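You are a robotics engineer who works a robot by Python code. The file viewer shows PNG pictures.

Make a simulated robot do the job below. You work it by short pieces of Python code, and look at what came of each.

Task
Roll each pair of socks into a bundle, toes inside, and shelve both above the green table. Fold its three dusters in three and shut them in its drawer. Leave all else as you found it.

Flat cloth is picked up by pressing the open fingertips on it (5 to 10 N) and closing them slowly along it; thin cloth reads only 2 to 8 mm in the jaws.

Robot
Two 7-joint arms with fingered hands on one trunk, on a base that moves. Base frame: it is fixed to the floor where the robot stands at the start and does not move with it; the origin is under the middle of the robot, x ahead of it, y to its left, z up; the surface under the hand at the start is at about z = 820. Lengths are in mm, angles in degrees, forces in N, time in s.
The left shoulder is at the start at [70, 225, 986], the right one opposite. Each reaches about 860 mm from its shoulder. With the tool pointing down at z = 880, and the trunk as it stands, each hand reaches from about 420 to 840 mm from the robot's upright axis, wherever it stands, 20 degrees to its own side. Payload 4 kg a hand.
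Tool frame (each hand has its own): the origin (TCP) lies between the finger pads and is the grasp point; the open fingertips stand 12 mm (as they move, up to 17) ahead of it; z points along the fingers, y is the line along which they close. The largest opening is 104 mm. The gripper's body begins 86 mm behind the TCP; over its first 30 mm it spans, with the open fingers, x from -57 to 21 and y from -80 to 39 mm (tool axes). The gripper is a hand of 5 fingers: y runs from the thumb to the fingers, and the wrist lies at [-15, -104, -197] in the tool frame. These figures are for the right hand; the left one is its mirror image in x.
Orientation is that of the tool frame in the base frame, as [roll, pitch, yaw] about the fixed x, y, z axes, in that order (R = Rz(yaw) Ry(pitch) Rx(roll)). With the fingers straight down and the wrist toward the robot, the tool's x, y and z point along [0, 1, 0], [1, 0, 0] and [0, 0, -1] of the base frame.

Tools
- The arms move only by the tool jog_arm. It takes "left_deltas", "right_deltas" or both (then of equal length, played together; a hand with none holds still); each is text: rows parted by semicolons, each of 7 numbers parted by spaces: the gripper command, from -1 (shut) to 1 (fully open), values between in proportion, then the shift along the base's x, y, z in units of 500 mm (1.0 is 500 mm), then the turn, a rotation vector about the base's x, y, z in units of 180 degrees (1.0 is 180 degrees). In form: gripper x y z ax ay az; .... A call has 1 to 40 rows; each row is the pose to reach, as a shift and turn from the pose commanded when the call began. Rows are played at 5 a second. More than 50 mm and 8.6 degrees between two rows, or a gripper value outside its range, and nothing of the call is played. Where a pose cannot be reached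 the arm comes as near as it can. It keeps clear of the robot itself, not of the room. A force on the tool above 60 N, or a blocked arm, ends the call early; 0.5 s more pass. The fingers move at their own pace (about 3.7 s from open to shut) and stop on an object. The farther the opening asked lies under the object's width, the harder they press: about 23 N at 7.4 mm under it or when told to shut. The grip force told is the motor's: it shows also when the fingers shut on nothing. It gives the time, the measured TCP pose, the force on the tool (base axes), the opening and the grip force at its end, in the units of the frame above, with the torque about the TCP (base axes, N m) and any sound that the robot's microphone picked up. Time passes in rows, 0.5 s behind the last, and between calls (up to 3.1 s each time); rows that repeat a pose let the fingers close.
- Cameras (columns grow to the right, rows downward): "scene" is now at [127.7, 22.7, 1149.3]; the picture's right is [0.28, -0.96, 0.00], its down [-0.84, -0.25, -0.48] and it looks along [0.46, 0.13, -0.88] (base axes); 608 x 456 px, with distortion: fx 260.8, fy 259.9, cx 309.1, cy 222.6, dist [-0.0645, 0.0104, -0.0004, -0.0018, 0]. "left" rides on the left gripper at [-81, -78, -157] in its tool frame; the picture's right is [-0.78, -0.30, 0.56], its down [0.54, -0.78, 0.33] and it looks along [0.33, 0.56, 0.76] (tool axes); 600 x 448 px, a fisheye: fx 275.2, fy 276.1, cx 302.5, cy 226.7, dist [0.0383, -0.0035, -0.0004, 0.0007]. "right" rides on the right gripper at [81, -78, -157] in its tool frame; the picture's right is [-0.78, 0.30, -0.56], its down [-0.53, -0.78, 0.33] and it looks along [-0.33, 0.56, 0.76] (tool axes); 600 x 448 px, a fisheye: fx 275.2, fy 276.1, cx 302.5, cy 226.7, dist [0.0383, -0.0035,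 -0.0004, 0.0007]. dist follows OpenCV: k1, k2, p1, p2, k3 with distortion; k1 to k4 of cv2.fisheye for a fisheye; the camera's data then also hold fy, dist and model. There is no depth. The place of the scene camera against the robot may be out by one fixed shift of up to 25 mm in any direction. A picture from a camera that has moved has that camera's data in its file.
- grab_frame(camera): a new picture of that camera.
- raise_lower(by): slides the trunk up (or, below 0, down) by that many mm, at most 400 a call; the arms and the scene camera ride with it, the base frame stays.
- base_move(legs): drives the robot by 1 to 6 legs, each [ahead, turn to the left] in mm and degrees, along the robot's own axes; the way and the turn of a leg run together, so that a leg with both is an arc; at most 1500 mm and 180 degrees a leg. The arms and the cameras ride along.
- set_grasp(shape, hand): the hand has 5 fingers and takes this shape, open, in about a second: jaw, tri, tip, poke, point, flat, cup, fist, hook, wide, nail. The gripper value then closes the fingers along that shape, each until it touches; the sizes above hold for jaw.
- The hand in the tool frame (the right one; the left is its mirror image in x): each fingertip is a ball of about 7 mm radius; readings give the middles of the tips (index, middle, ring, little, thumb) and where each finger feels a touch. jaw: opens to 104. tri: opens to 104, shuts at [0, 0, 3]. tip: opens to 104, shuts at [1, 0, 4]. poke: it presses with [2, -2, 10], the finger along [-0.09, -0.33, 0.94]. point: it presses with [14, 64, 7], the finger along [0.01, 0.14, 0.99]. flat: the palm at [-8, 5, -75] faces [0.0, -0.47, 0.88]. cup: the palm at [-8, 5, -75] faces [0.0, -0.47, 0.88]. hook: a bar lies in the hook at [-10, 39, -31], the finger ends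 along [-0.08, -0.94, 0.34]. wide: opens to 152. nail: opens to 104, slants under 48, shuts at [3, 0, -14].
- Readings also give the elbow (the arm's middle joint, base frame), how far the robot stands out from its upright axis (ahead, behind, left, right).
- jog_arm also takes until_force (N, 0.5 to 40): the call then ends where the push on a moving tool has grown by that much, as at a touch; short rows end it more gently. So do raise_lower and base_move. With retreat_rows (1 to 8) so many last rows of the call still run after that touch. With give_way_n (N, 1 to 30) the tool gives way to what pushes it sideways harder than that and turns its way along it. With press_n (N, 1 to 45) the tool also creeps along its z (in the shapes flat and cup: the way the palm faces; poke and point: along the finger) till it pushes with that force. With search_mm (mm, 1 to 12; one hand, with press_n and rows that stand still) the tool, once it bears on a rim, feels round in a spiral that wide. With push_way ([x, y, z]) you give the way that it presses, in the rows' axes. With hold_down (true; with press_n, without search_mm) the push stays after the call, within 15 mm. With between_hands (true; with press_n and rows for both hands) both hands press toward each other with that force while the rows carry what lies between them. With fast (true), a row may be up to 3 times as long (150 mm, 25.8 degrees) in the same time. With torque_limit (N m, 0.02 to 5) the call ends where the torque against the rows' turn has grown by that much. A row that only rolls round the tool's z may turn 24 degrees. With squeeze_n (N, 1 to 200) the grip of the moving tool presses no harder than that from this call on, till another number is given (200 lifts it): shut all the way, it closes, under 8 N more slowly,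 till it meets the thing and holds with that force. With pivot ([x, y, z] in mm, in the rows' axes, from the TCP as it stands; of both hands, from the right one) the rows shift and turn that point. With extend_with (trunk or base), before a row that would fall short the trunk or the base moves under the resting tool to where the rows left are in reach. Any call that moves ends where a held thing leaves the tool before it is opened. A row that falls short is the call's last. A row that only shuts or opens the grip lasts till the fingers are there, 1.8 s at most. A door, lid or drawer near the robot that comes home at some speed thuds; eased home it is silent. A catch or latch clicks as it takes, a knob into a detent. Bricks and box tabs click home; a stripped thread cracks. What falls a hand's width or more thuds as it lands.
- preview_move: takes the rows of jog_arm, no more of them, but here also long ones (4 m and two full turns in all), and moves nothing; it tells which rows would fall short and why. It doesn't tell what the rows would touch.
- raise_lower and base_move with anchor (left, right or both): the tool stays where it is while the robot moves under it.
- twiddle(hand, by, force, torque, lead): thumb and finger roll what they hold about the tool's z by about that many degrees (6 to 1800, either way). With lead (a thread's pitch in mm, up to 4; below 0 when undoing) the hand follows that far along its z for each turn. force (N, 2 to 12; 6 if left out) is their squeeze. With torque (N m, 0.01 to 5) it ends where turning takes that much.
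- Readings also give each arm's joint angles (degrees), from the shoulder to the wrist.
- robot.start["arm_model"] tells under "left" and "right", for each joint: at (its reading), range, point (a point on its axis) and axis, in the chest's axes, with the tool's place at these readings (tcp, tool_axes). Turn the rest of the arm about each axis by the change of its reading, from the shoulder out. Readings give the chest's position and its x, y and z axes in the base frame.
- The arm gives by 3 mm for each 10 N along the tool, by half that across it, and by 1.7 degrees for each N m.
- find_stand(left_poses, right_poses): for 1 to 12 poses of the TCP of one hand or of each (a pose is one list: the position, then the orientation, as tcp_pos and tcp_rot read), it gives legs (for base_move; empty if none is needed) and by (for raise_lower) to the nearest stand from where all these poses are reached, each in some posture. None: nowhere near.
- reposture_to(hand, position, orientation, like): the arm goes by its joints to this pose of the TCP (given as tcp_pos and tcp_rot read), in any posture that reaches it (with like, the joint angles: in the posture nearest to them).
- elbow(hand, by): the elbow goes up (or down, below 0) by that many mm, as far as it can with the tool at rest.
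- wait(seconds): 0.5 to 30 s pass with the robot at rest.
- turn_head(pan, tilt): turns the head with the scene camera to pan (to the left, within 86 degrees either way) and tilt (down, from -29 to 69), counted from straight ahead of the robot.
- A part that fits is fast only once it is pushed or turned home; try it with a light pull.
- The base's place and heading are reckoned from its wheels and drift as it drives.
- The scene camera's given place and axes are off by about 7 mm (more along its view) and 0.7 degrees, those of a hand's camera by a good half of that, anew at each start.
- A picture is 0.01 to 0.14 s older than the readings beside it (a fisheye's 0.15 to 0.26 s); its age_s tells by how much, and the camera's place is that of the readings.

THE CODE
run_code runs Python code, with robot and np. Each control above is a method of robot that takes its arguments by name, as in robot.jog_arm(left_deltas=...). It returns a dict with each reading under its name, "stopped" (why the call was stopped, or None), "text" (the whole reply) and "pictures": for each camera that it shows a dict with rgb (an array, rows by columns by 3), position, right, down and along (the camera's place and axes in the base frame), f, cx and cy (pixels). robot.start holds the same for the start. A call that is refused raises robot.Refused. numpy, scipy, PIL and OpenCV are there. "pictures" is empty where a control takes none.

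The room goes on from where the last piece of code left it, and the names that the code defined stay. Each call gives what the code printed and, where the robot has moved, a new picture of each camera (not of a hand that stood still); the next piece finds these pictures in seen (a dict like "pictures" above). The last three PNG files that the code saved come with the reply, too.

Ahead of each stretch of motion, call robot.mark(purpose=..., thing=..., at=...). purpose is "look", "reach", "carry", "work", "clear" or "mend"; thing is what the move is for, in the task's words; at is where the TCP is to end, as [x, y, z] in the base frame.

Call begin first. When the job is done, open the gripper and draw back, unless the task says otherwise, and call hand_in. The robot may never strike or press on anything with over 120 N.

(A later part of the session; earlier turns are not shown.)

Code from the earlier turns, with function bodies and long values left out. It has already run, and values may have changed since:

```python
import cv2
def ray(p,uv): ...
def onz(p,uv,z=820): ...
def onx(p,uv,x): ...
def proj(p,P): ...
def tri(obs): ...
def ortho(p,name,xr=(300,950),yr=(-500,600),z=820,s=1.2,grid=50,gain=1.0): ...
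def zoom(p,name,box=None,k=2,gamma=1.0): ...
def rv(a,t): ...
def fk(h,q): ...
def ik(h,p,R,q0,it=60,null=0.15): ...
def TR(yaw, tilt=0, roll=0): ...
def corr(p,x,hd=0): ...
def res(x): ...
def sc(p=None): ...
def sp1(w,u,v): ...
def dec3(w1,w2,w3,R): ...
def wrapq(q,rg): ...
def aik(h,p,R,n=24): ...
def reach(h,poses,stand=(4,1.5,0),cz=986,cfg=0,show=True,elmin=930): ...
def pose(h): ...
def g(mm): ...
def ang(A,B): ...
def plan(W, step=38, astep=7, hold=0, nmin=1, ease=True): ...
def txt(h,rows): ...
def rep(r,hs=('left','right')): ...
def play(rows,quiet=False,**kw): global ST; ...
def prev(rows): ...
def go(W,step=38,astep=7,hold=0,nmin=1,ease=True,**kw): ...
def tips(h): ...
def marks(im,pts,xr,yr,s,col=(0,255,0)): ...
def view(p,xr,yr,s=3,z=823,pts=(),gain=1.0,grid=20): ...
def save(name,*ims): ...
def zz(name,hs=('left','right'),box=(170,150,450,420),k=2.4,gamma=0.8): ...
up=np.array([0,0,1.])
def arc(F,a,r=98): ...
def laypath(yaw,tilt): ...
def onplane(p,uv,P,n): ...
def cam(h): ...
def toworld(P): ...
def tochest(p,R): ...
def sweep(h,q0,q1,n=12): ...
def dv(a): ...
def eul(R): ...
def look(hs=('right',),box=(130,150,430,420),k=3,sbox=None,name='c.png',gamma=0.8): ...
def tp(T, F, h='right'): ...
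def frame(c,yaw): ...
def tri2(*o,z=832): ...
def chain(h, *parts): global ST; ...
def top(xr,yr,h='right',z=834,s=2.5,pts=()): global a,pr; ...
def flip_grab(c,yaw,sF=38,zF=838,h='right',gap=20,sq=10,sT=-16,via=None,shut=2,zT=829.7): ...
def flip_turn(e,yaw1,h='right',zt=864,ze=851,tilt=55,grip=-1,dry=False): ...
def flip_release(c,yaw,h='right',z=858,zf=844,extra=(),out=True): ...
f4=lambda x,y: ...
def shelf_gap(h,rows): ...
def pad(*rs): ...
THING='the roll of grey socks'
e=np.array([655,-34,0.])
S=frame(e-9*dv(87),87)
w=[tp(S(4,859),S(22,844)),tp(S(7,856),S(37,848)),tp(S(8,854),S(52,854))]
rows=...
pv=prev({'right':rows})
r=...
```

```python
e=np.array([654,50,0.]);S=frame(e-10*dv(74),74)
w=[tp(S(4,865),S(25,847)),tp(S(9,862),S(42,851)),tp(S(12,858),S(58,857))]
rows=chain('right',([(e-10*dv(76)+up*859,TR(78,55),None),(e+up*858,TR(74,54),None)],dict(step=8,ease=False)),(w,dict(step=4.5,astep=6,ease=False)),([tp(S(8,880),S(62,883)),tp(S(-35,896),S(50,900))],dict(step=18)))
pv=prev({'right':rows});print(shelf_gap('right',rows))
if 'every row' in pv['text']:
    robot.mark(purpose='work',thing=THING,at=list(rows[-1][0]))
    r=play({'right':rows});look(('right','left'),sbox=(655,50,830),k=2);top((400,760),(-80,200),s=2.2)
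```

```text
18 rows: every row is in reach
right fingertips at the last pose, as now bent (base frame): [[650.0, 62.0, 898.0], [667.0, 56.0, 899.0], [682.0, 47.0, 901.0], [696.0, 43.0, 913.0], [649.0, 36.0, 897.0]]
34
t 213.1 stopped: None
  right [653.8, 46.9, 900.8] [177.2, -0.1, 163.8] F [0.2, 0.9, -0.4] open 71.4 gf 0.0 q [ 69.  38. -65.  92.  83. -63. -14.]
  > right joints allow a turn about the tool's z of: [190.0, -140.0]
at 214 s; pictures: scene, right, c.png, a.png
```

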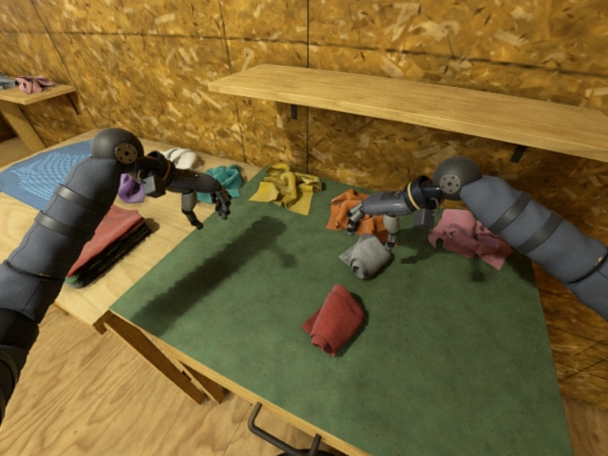

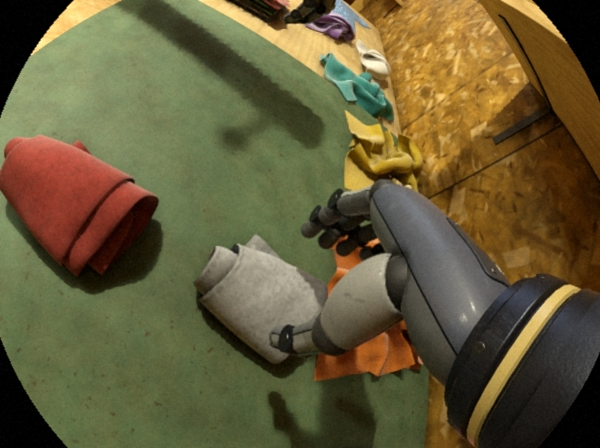

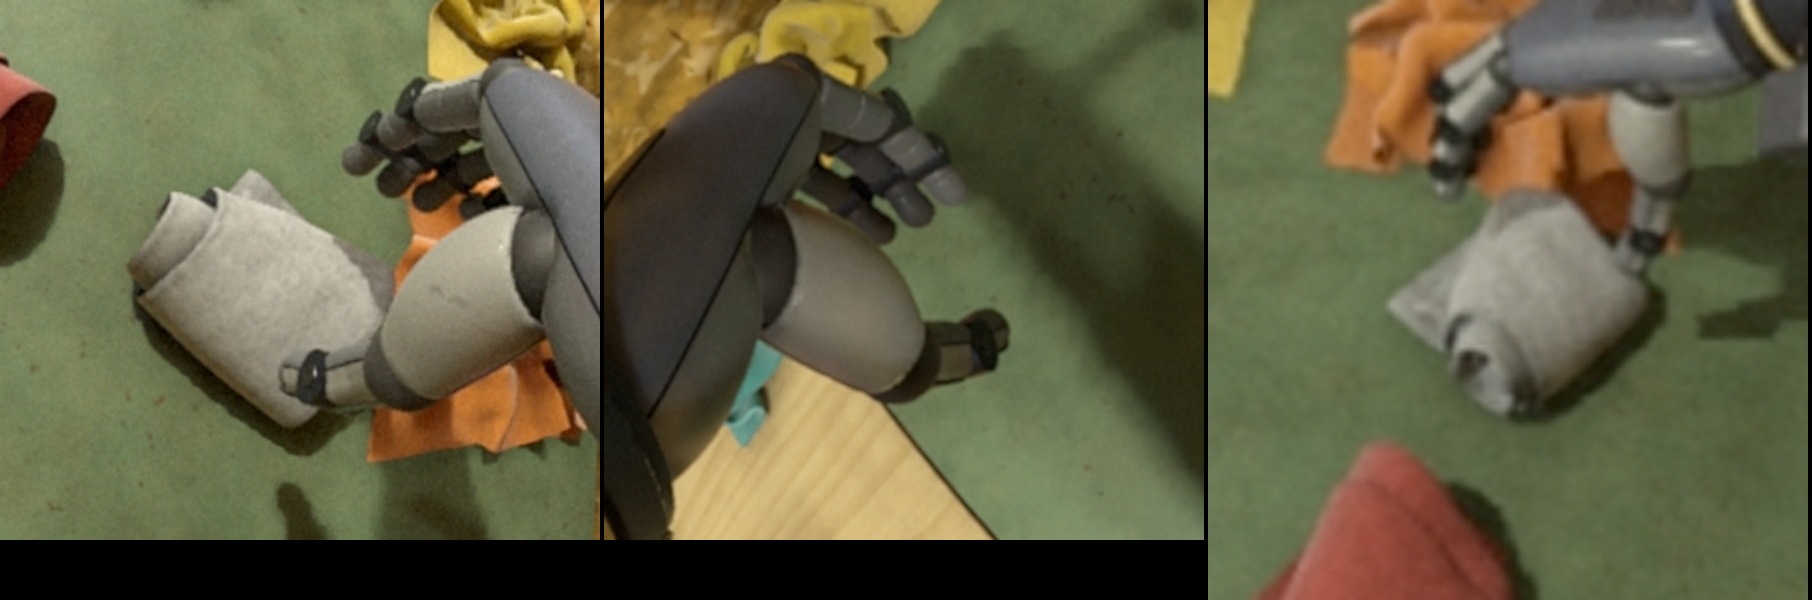

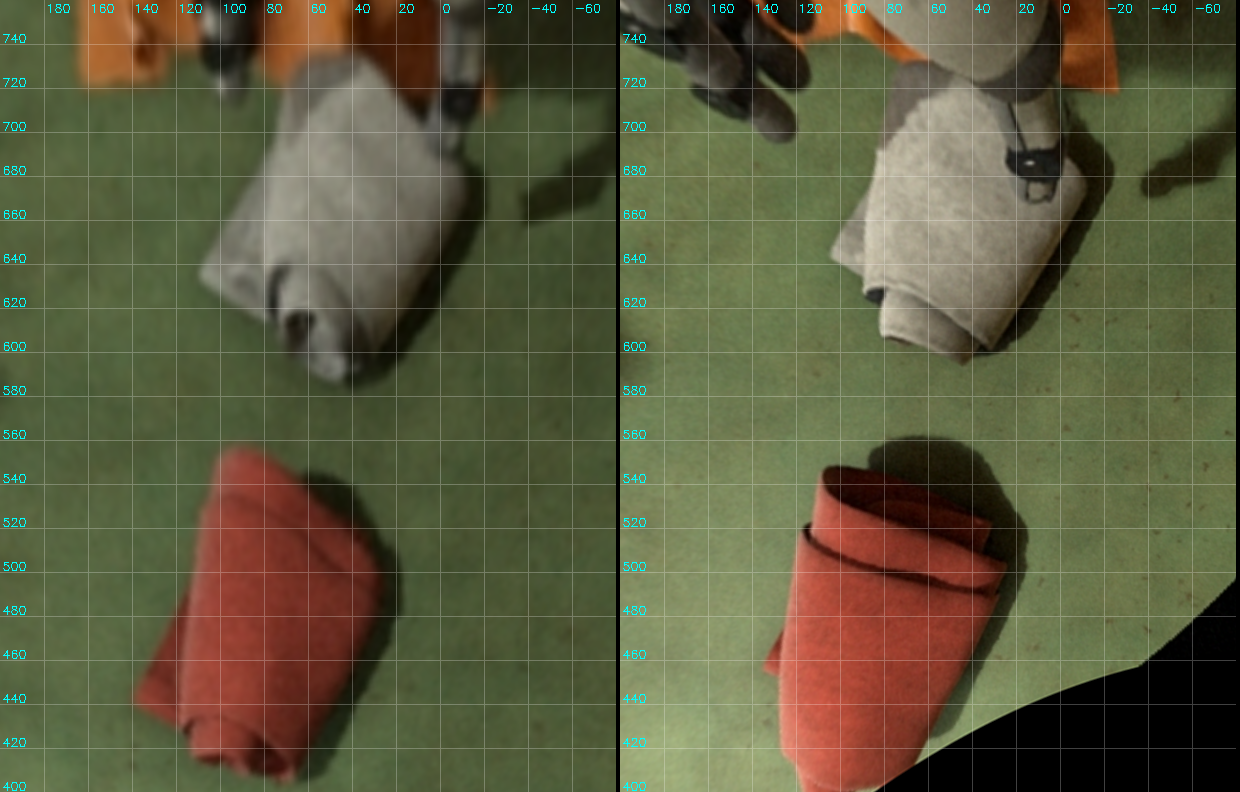

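```python
Lw=[((530,230,925),TR(-70),1.0),((470,92,900),TR(-106),1.0),((468,85,868),TR(-108),1.0),((468,85,835),TR(-108),1.0)]
Rw=[((650,50,897),TR(70),1.0),((648,52,885),TR(67),1.0),((648,52,865),TR(66),1.0),((648,52,834.5),TR(66),1.0)]
rows=plan({'left':Lw,'right':Rw},step=28);pv=prev(rows);print(shelf_gap('right',rows['right']))
if 'every row' in pv['text']:
    robot.mark(purpose='reach',thing='both sock bundles',at=[648,52,835])
    r=play(rows);look(('right','left'),sbox=(560,60,830),k=2)
```

```text
16 rows: every row is in reach
left fingertips at the last pose, as now bent (base frame): [[454.0, 61.0, 831.0], [470.0, 56.0, 831.0], [486.0, 51.0, 835.0], [500.0, 44.0, 847.0], [476.0, 112.0, 832.0]]
right fingertips at the last pose, as now bent (base frame): [[659.0, 94.0, 831.0], [676.0, 87.0, 831.0], [690.0, 81.0, 835.0], [703.0, 74.0, 848.0], [630.0, 13.0, 832.0]]
44
t 217.3 stopped: None
  left [467.7, 85.1, 834.8] [-179.9, 0.0, -17.8] F [-1.0, 3.0, -0.4] open 96.5 gf 0.1 q [ 47.  18. -51. 100.  82. -93. -53.]
  right [647.7, 52.3, 834.4] [179.9, 0.0, 156.2] F [0.0, 0.9, 0.8] open 99.9 gf 0.1 q [ 65.  37. -70.  93.  72. -58.  -3.]
  > left joints allow a turn about the tool's z of: [140.0, -120.0]
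  > right joints allow a turn about the tool's z of: [100.0, -140.0]
at 219 s; pictures: scene, right, left, c.png
```

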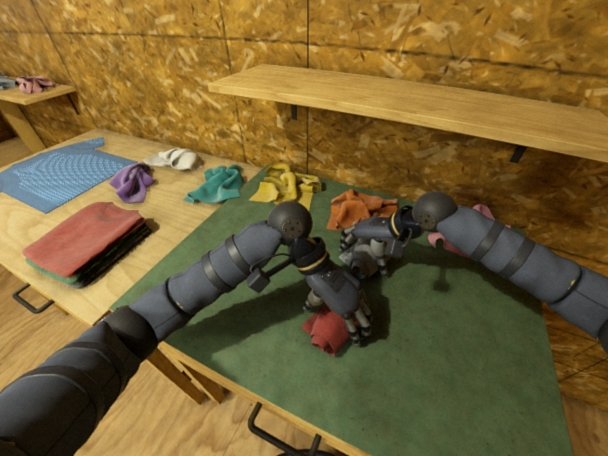

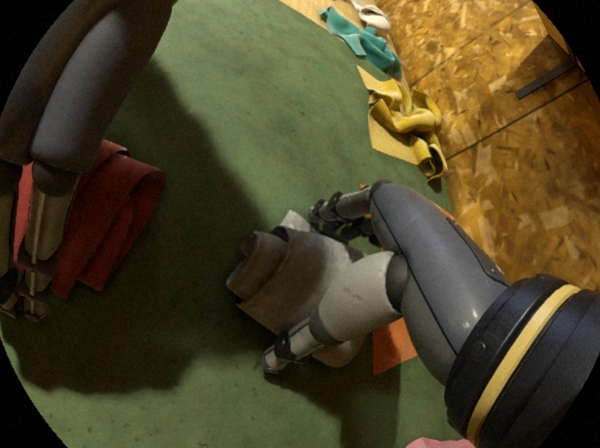

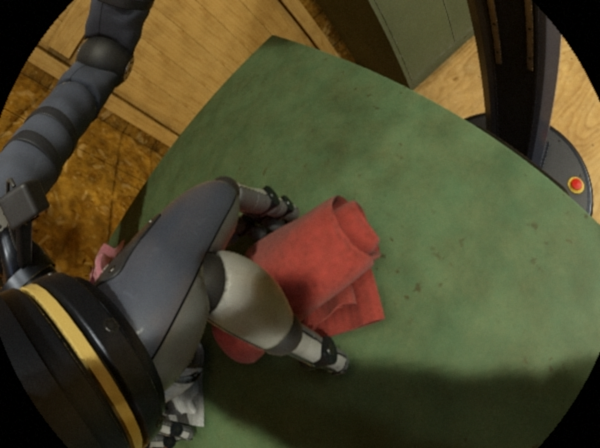

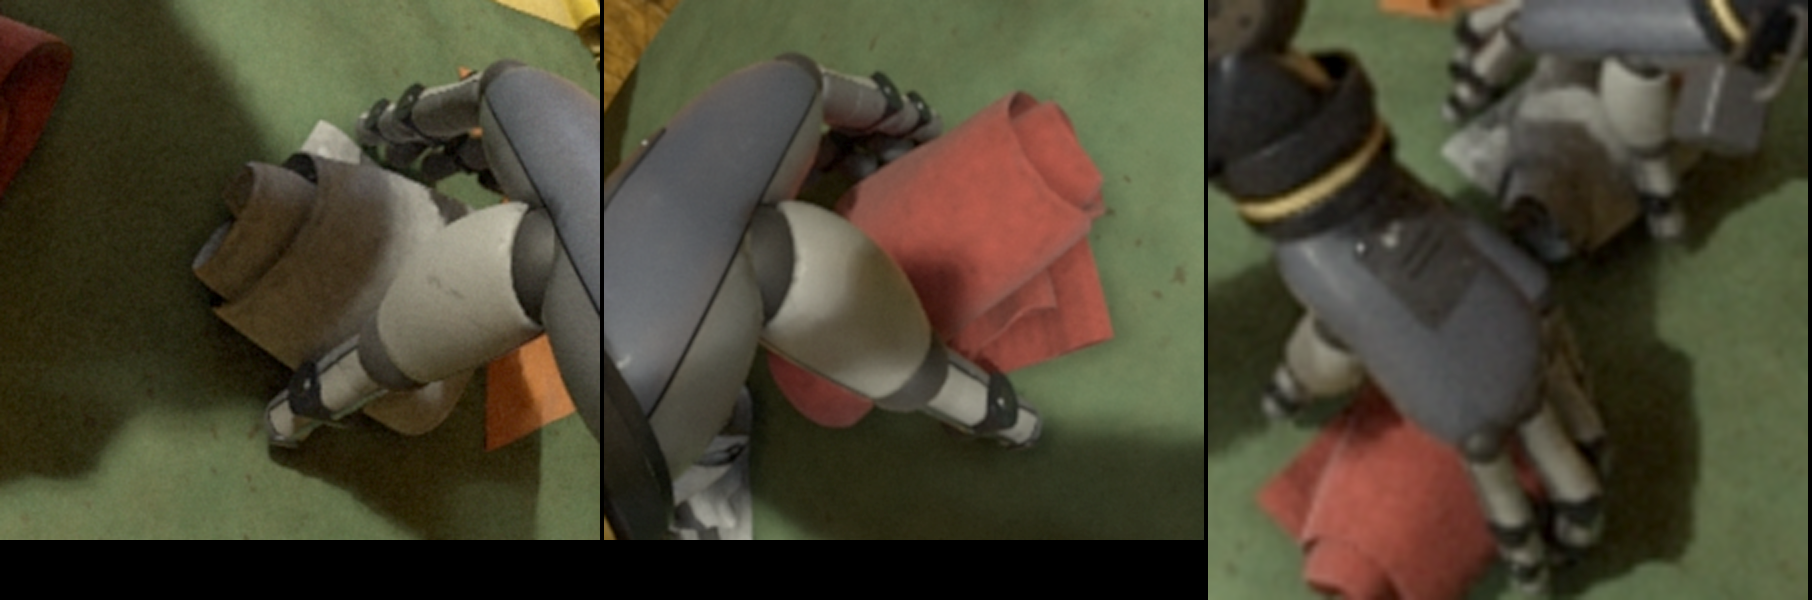

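```python
robot.mark(purpose='work',thing='both sock bundles',at=[648,52,832])
rows={h:chain(h,([(None,None,None)],dict(nmin=2,ease=False)),([(None,None,g(24))],dict(nmin=14,ease=False,hold=2))) for h in ('left','right')}
r=play(rows,press_n=4,squeeze_n=10)
look(('right','left'),sbox=(560,60,830),k=2)
```

```text
t 226.0 stopped: None
  left [467.4, 83.9, 831.4] [179.8, -0.1, -17.8] F [0.3, 0.1, 4.2] open 23.6 gf 0.9 q [ 47.  18. -51. 100.  82. -93. -54.]
  right [647.2, 52.4, 831.9] [179.7, 0.1, 156.2] F [1.3, 0.9, 4.3] open 22.0 gf 0.7 q [ 64.  36. -70.  93.  71. -57.  -3.]
  > left_mean force: [0.39, 0.95, 3.58]
  > left_touch: [[-10.2, 17.7, 11.6], -, -, -, [-4.5, -18.4, 11.3]]
  > right_mean force: [0.38, -0.17, 3.63]
  > right_touch: [-, -, -, -, [3.8, -20.6, 11.6]]
  > left joints allow a turn about the tool's z of: [140.0, -120.0]
  > right joints allow a turn about the tool's z of: [100.0, -140.0]
at 226 s; pictures: scene, right, left, c.png
```

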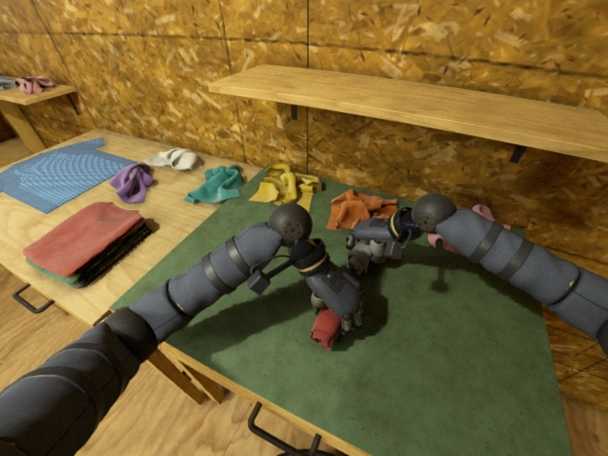

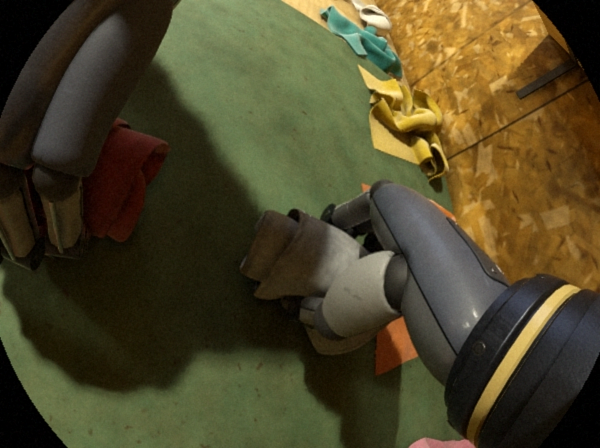

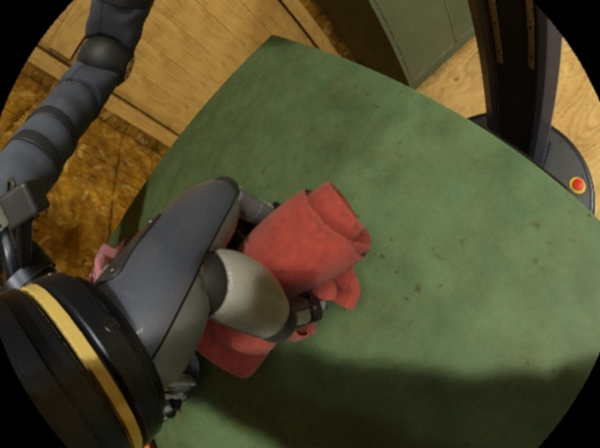

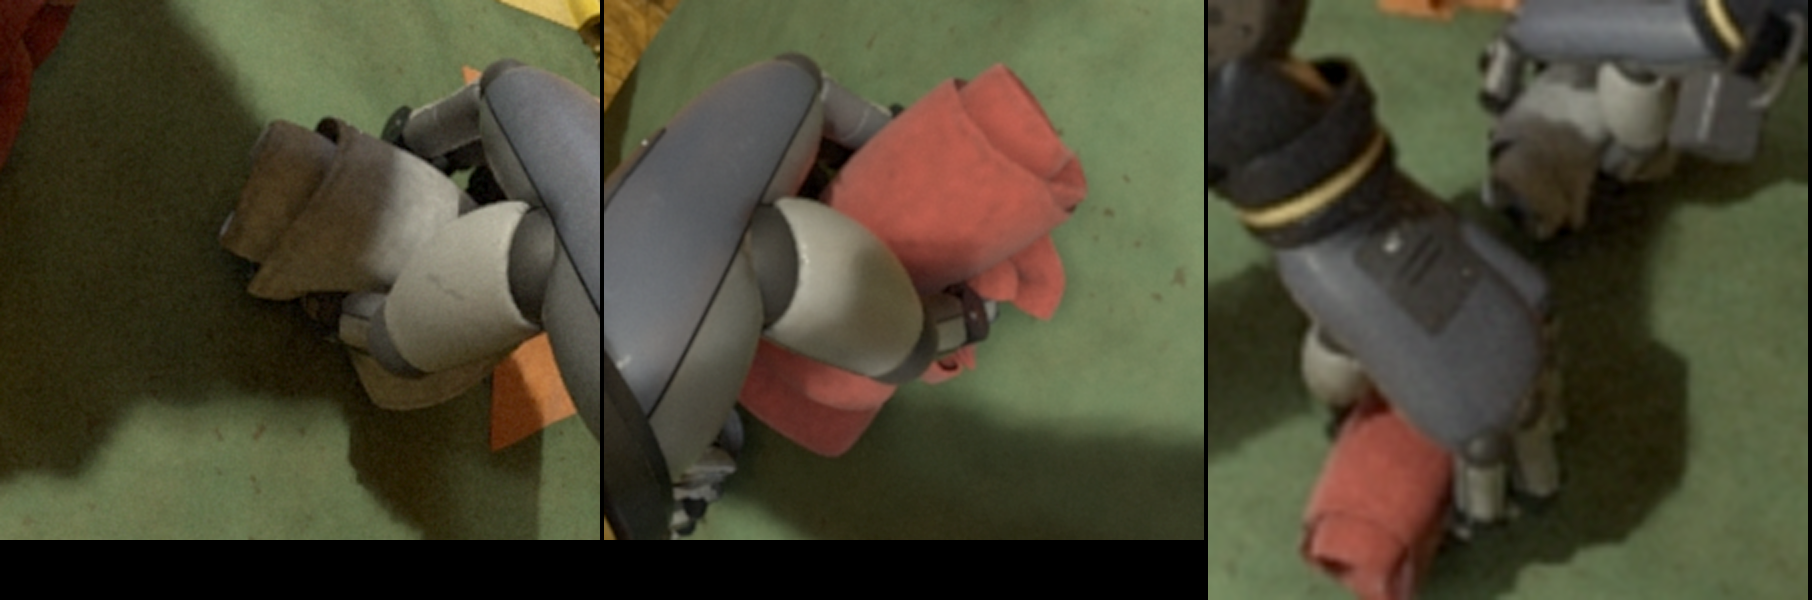

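```python
pL,pR=pose('left')[0],pose('right')[0]
ll=chain('left',([(None,None,g(13))],dict(nmin=3,ease=False)),([(pL+[0,5,35],TR(-105),None),((500,150,905),TR(-65),None),((560,195,945),TR(-18,-6),None)],dict(step=30)))
rr=chain('right',([(None,None,g(13))],dict(nmin=3,ease=False)),([(pR+[-8,-5,30],TR(64),None),((600,-10,895),TR(42),None),((560,-70,945),TR(14),None)],dict(step=30,nmin=len(ll)-3)))
ll,rr=pad(ll,rr);rows={'left':ll,'right':rr};pv=prev(rows);print(shelf_gap('right',rr),shelf_gap('left',ll))
if 'every row' in pv['text']:
    robot.mark(purpose='carry',thing='both sock bundles',at=[560,-70,945])
    r=play(rows);a=sc();zoom(a,'a.png',(200,150,560,380),3.5);look(('right','left'),k=2)
```

```text
19 rows: every row is in reach
left fingertips at the last pose, as now bent (base frame): [[575.0, 185.0, 940.0], [583.0, 200.0, 941.0], [581.0, 219.0, 943.0], [588.0, 233.0, 956.0], [544.0, 201.0, 938.0]]
right fingertips at the last pose, as now bent (base frame): [[575.0, -60.0, 939.0], [581.0, -76.0, 939.0], [579.0, -93.0, 943.0], [585.0, -107.0, 955.0], [542.0, -73.0, 940.0]]
91 174
t 231.2 stopped: None
  left [560.5, 195.8, 942.0] [174.1, -0.1, 71.8] F [-0.1, 0.6, -1.6] open 11.0 gf 0.6 q [ 48.  28. -38. 119.  42. -92.  26.]
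  right [560.3, -69.8, 942.6] [-179.7, -0.2, 104.2] F [1.5, 0.6, -1.4] open 16.3 gf 10.3 q [ 69.  55. -62. 132.  53. -92.  67.]
  > left joints allow a turn about the tool's z of: [200.0, -40.0]
  > right joints allow a turn about the tool's z of: [100.0, -230.0]
at 234 s; pictures: scene, right, left, a.png, c.png
```

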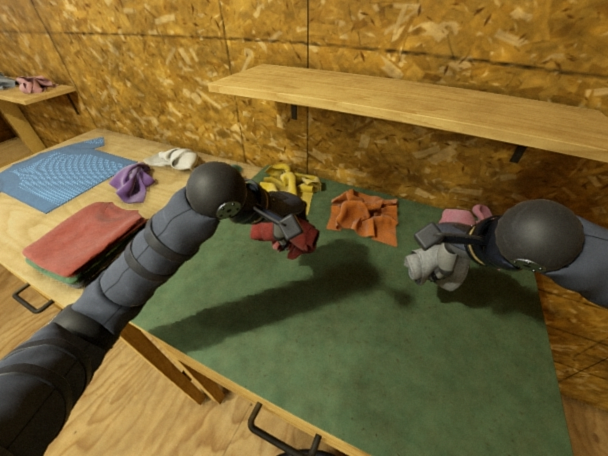

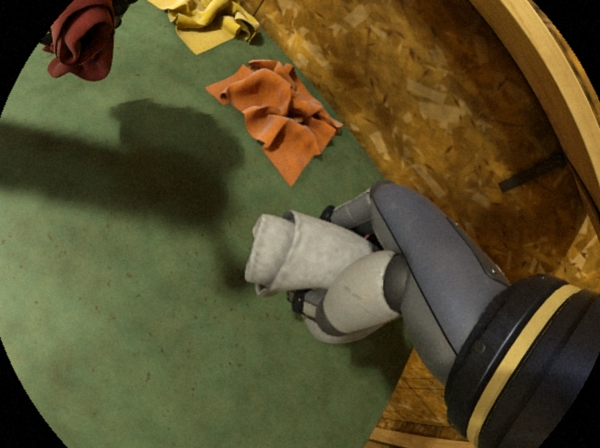

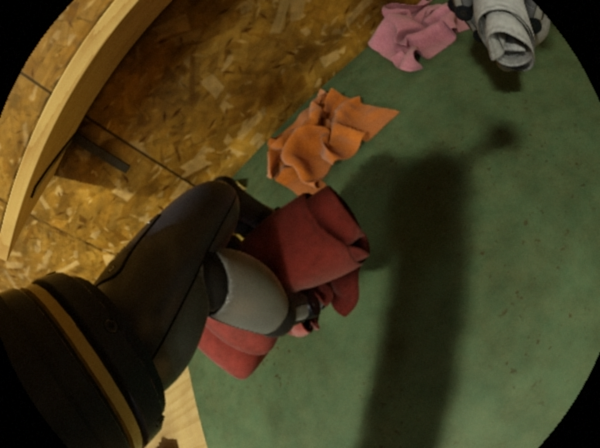

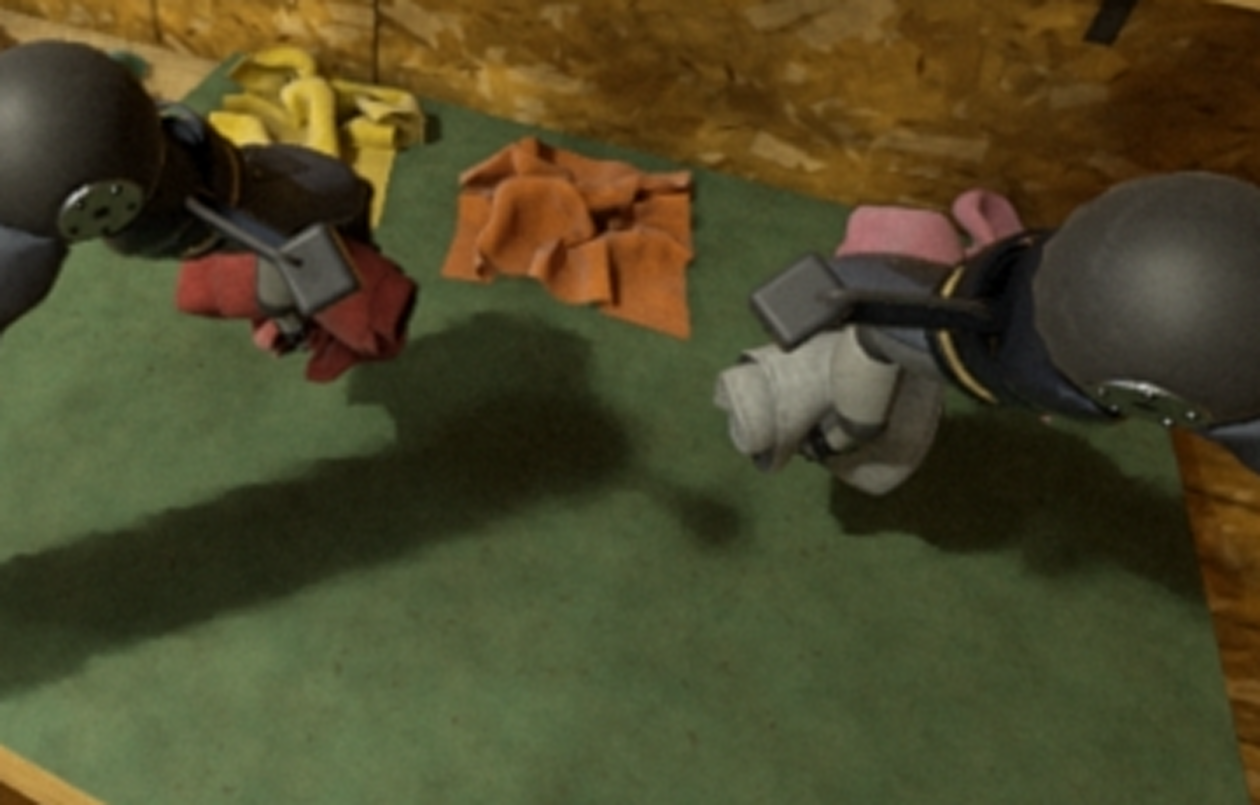

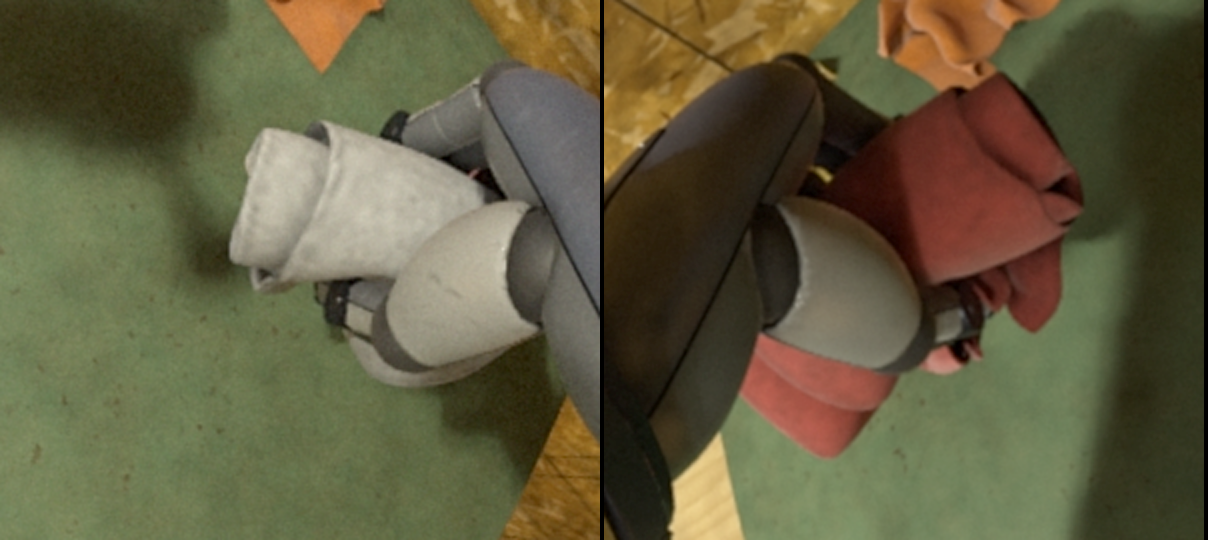

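```python
robot.mark(purpose='carry',thing='both sock bundles',at=[560,-70,1212])
ST=robot.raise_lower(by=268);rep(ST);print(ST['chest position'])
a=sc();pl=cam('left');pr=cam('right')
save('a.png',view(a,(640,1020),(-380,520),s=1.3,z=1158,grid=50))
save('b.png',view(pl,(640,1020),(-100,400),s=1.3,z=1158,grid=50),view(pr,(640,1020),(-380,200),s=1.3,z=1158,grid=50))
```

```text
t 238.4 stopped: None
  left [561.2, 195.9, 1209.5] [174.2, -0.1, 71.7] F [0.0, -0.6, -1.9] open 11.0 gf 0.7 q [ 48.  27. -38. 119.  42. -92.  26.]
  right [561.0, -70.2, 1209.9] [-179.7, -0.2, 104.3] F [-1.0, 0.2, -1.8] open 16.3 gf 9.9 q [ 69.  55. -63. 132.  53. -92.  67.]
[65.8, 9.6, 1391.9]
at 240 s; pictures: scene, right, left, a.png, b.png
```

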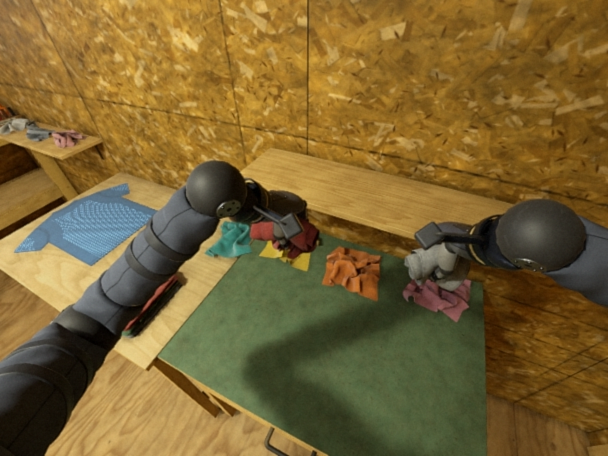

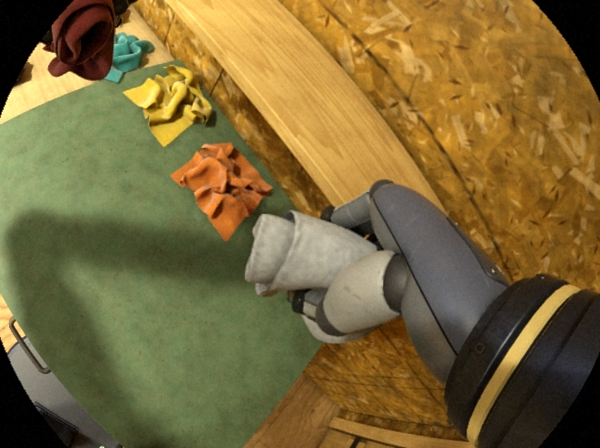

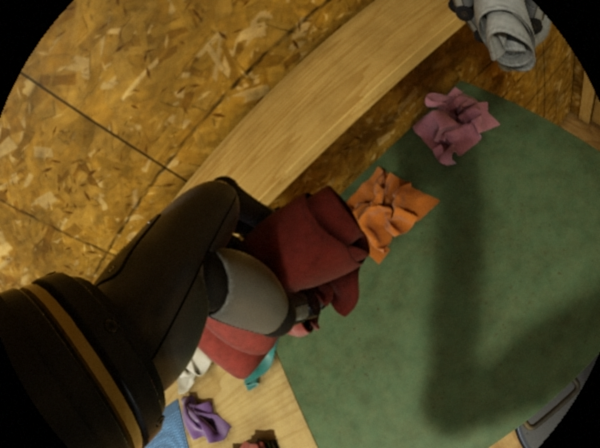

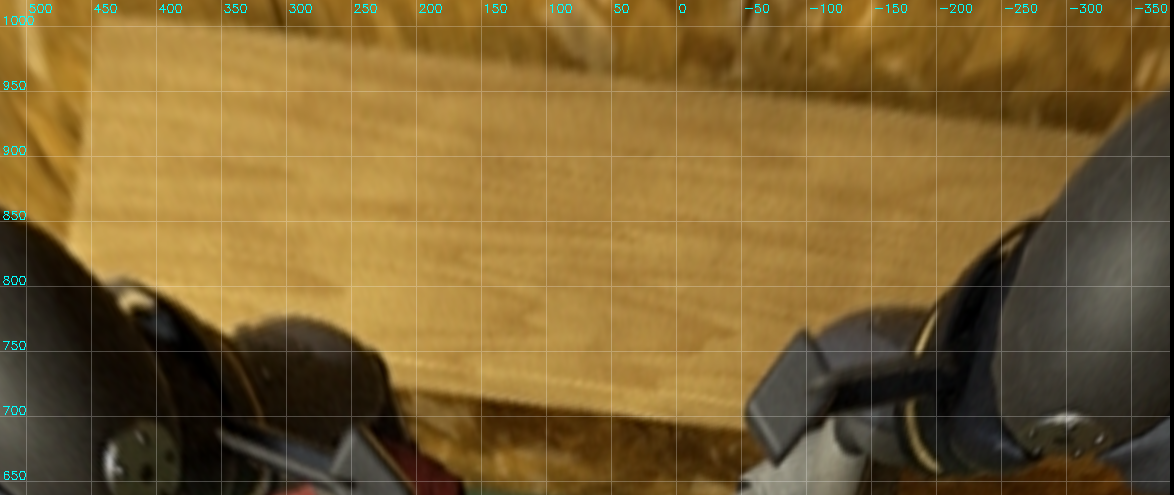

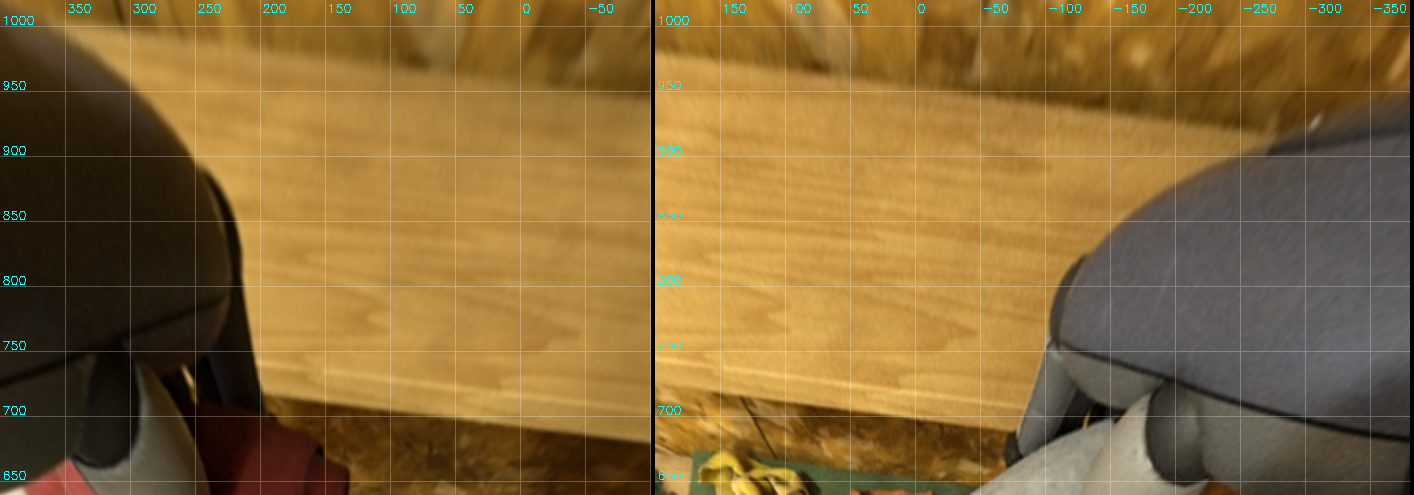

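```python
Lw=[((700,185,1215),TR(-17,-8),None),((808,172,1204),TR(-15,-9),None),((818,170,1178),TR(-15,-9),None)]
Rw=[((690,-78,1215),TR(10),None),((795,-85,1204),TR(5,-3),None),((803,-85,1176),TR(5,-3),None)]
rows=plan({'left':Lw,'right':Rw},step=30);pv=prev(rows)
if 'every row' in pv['text']:
    robot.mark(purpose='carry',thing='both sock bundles',at=[803,-85,1176])
    r=play(rows);print(tips('left')[[0,1,4]],tips('right')[[0,1,4]]);look(('right','left'),k=2)
```

```text
11 rows: every row is in reach
left fingertips at the last pose, as now bent (base frame): [[829.0, 161.0, 1176.0], [835.0, 177.0, 1177.0], [832.0, 195.0, 1179.0], [835.0, 209.0, 1192.0], [803.0, 175.0, 1174.0]]
right fingertips at the last pose, as now bent (base frame): [[815.0, -78.0, 1175.0], [818.0, -94.0, 1175.0], [816.0, -112.0, 1177.0], [817.0, -127.0, 1190.0], [792.0, -86.0, 1175.0]]
t 247.4 stopped: None
  left [817.3, 169.5, 1178.5] [171.0, 0.4, 74.9] F [-2.3, 0.9, -0.7] open 11.0 gf 0.5 q [ 70.  -1. -41.  44.  39. -59.   2.]
  right [801.9, -85.4, 1177.1] [177.0, 0.3, 94.7] F [0.5, -1.0, 1.2] open 16.3 gf 9.6 q [ 72.  38. -64.  80.  45. -72.  46.]
  > left joints allow a turn about the tool's z of: [30.0, -60.0]
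  > right joints allow a turn about the tool's z of: [90.0, -90.0]
[[ 828.5  160.2 1175.3]
 [ 835.1  175.5 1176.2]
 [ 803.5  173.8 1173.3]] [[ 814.4  -78.6 1174.2]
 [ 818.3  -94.8 1174.9]
 [ 792.   -87.3 1175.9]]
at 249 s; pictures: scene, right, left, c.png
```

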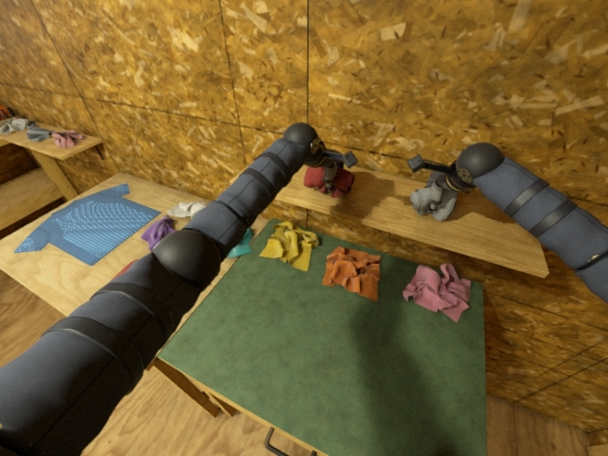

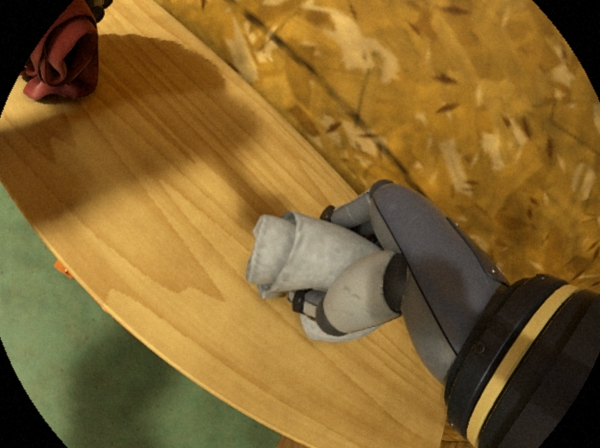

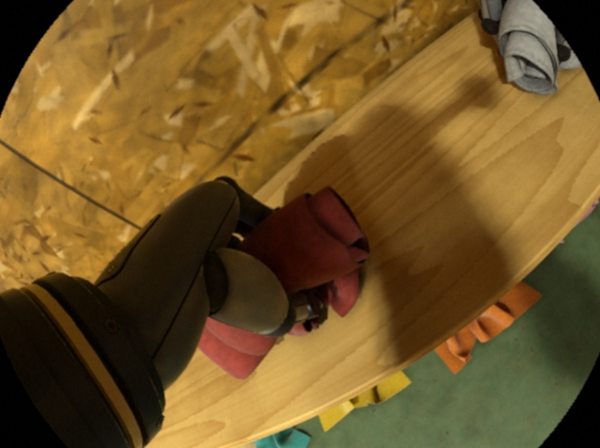

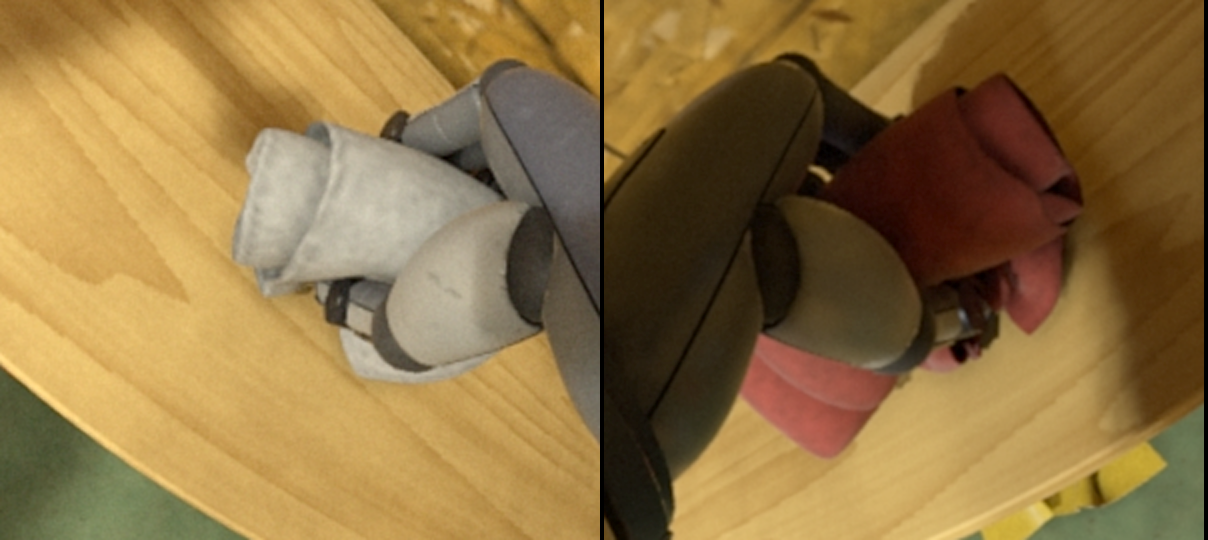

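```python
pL,pR=pose('left')[0],pose('right')[0]
robot.mark(purpose='clear',thing='both sock bundles',at=[770,-85,1245])
ll=chain('left',([(pL-up*4,None,None)],dict(nmin=2,ease=False)),([(pL+up*2,TR(-15,-7),g(96))],dict(nmin=16,ease=False)),([(pL+[-4,0,40],None,None),(pL+[-40,0,72],None,None)],dict(step=22)))
rr=chain('right',([(pR-up*4,None,None)],dict(nmin=2,ease=False)),([(pR-up*3,TR(5,-1),g(96))],dict(nmin=16,ease=False)),([(pR+[-2,0,40],None,None),(pR+[-36,0,70],None,None)],dict(step=22)))
ll,rr=pad(ll,rr);rows={'left':ll,'right':rr};pv=prev(rows)
if 'every row' in pv['text']:
    r=play(rows);look(('right','left'),box=(130,80,450,400),k=2.2)
```

```text
24 rows: every row is in reach
left fingertips at the last pose, as now bent (base frame): [[788.0, 161.0, 1248.0], [795.0, 177.0, 1249.0], [792.0, 195.0, 1251.0], [795.0, 209.0, 1264.0], [763.0, 175.0, 1246.0]]
right fingertips at the last pose, as now bent (base frame): [[779.0, -78.0, 1244.0], [782.0, -94.0, 1244.0], [780.0, -112.0, 1246.0], [782.0, -126.0, 1259.0], [756.0, -87.0, 1246.0]]
t 255.2 stopped: None
  left [777.1, 169.6, 1250.7] [173.1, -0.2, 75.0] F [-1.3, 1.9, -1.2] open 96.5 gf 0.0 q [ 72.   4. -40.  60.  38. -74.   8.]
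  right [767.0, -85.1, 1246.5] [179.0, -0.3, 95.1] F [0.3, -0.6, -0.9] open 95.4 gf 0.0 q [ 78.  41. -63.  88.  52. -82.  47.]
  > left joints allow a turn about the tool's z of: [50.0, -80.0]
  > right joints allow a turn about the tool's z of: [110.0, -100.0]
at 256 s; pictures: scene, right, left, c.png
```

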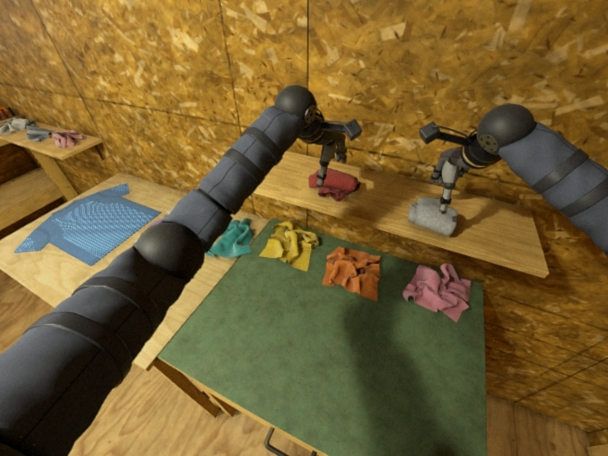

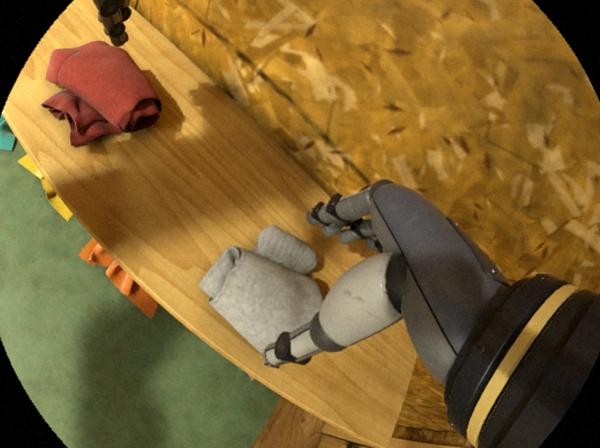

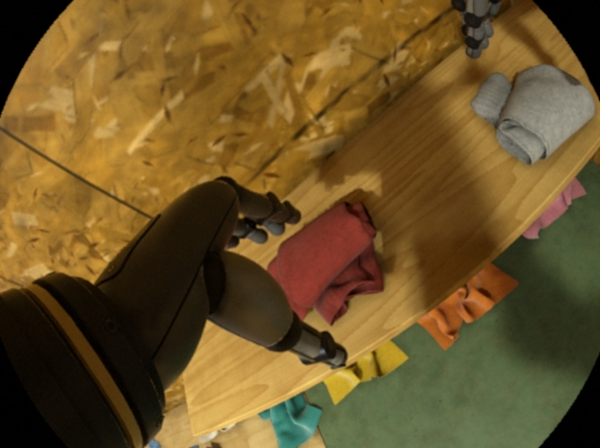

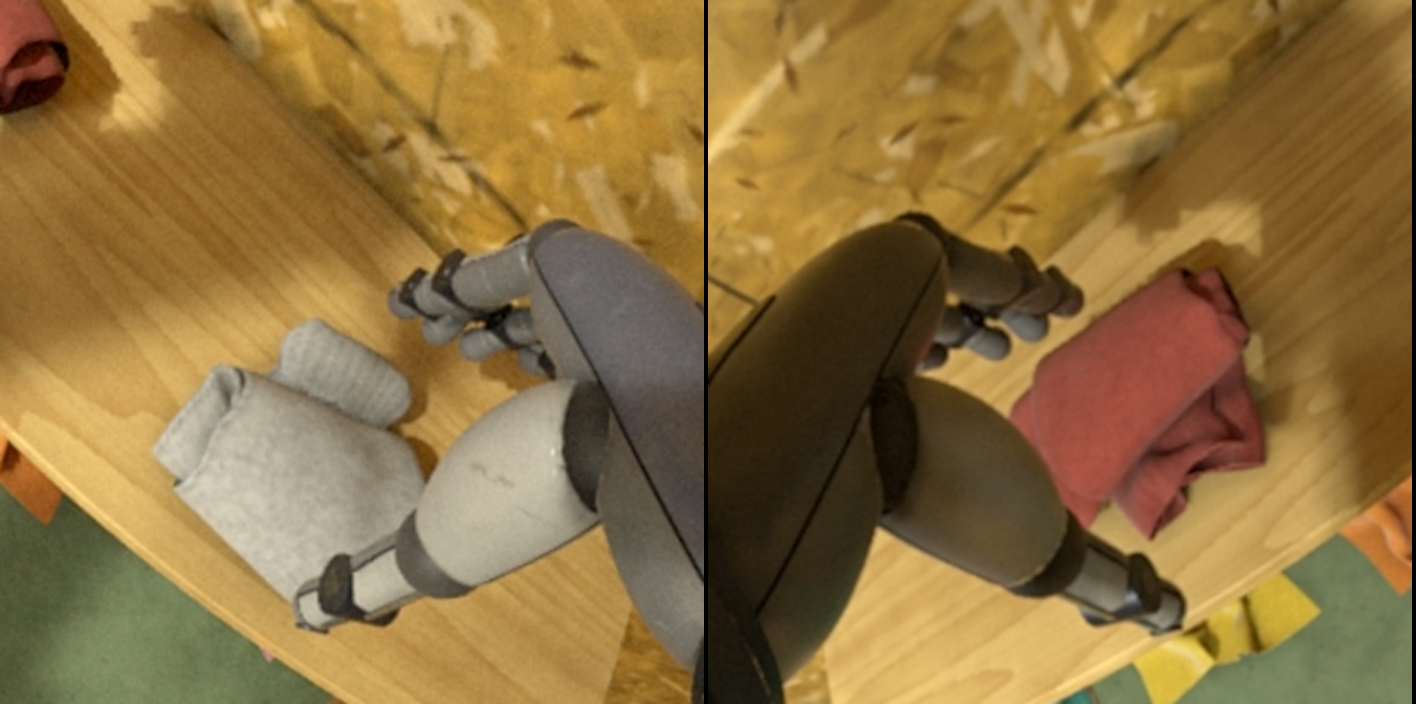

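```python
a=sc();pl=cam('left');pr=cam('right')
save('a.png',view(pl,(700,920),(60,270),s=3,z=1165,grid=20,gain=1.3),view(pr,(700,920),(60,270),s=3,z=1165,grid=20))
save('b.png',view(pl,(700,920),(-190,20),s=3,z=1165,grid=20,gain=1.3),view(pr,(700,920),(-190,20),s=3,z=1165,grid=20))
def crop(p,box,k,gm=0.75): return (255*(cv2.resize(np.ascontiguousarray(p['rgb'][box[1]:box[3],box[0]:box[2]]),None,fx=k,fy=k,interpolation=cv2.INTER_CUBIC)/255.)**gm).astype(np.uint8)
save('c.png',crop(pr,(30,25,175,160),5),crop(pl,(460,45,600,180),5))
```

```text
at 256 s; pictures: a.png, b.png, c.png
```

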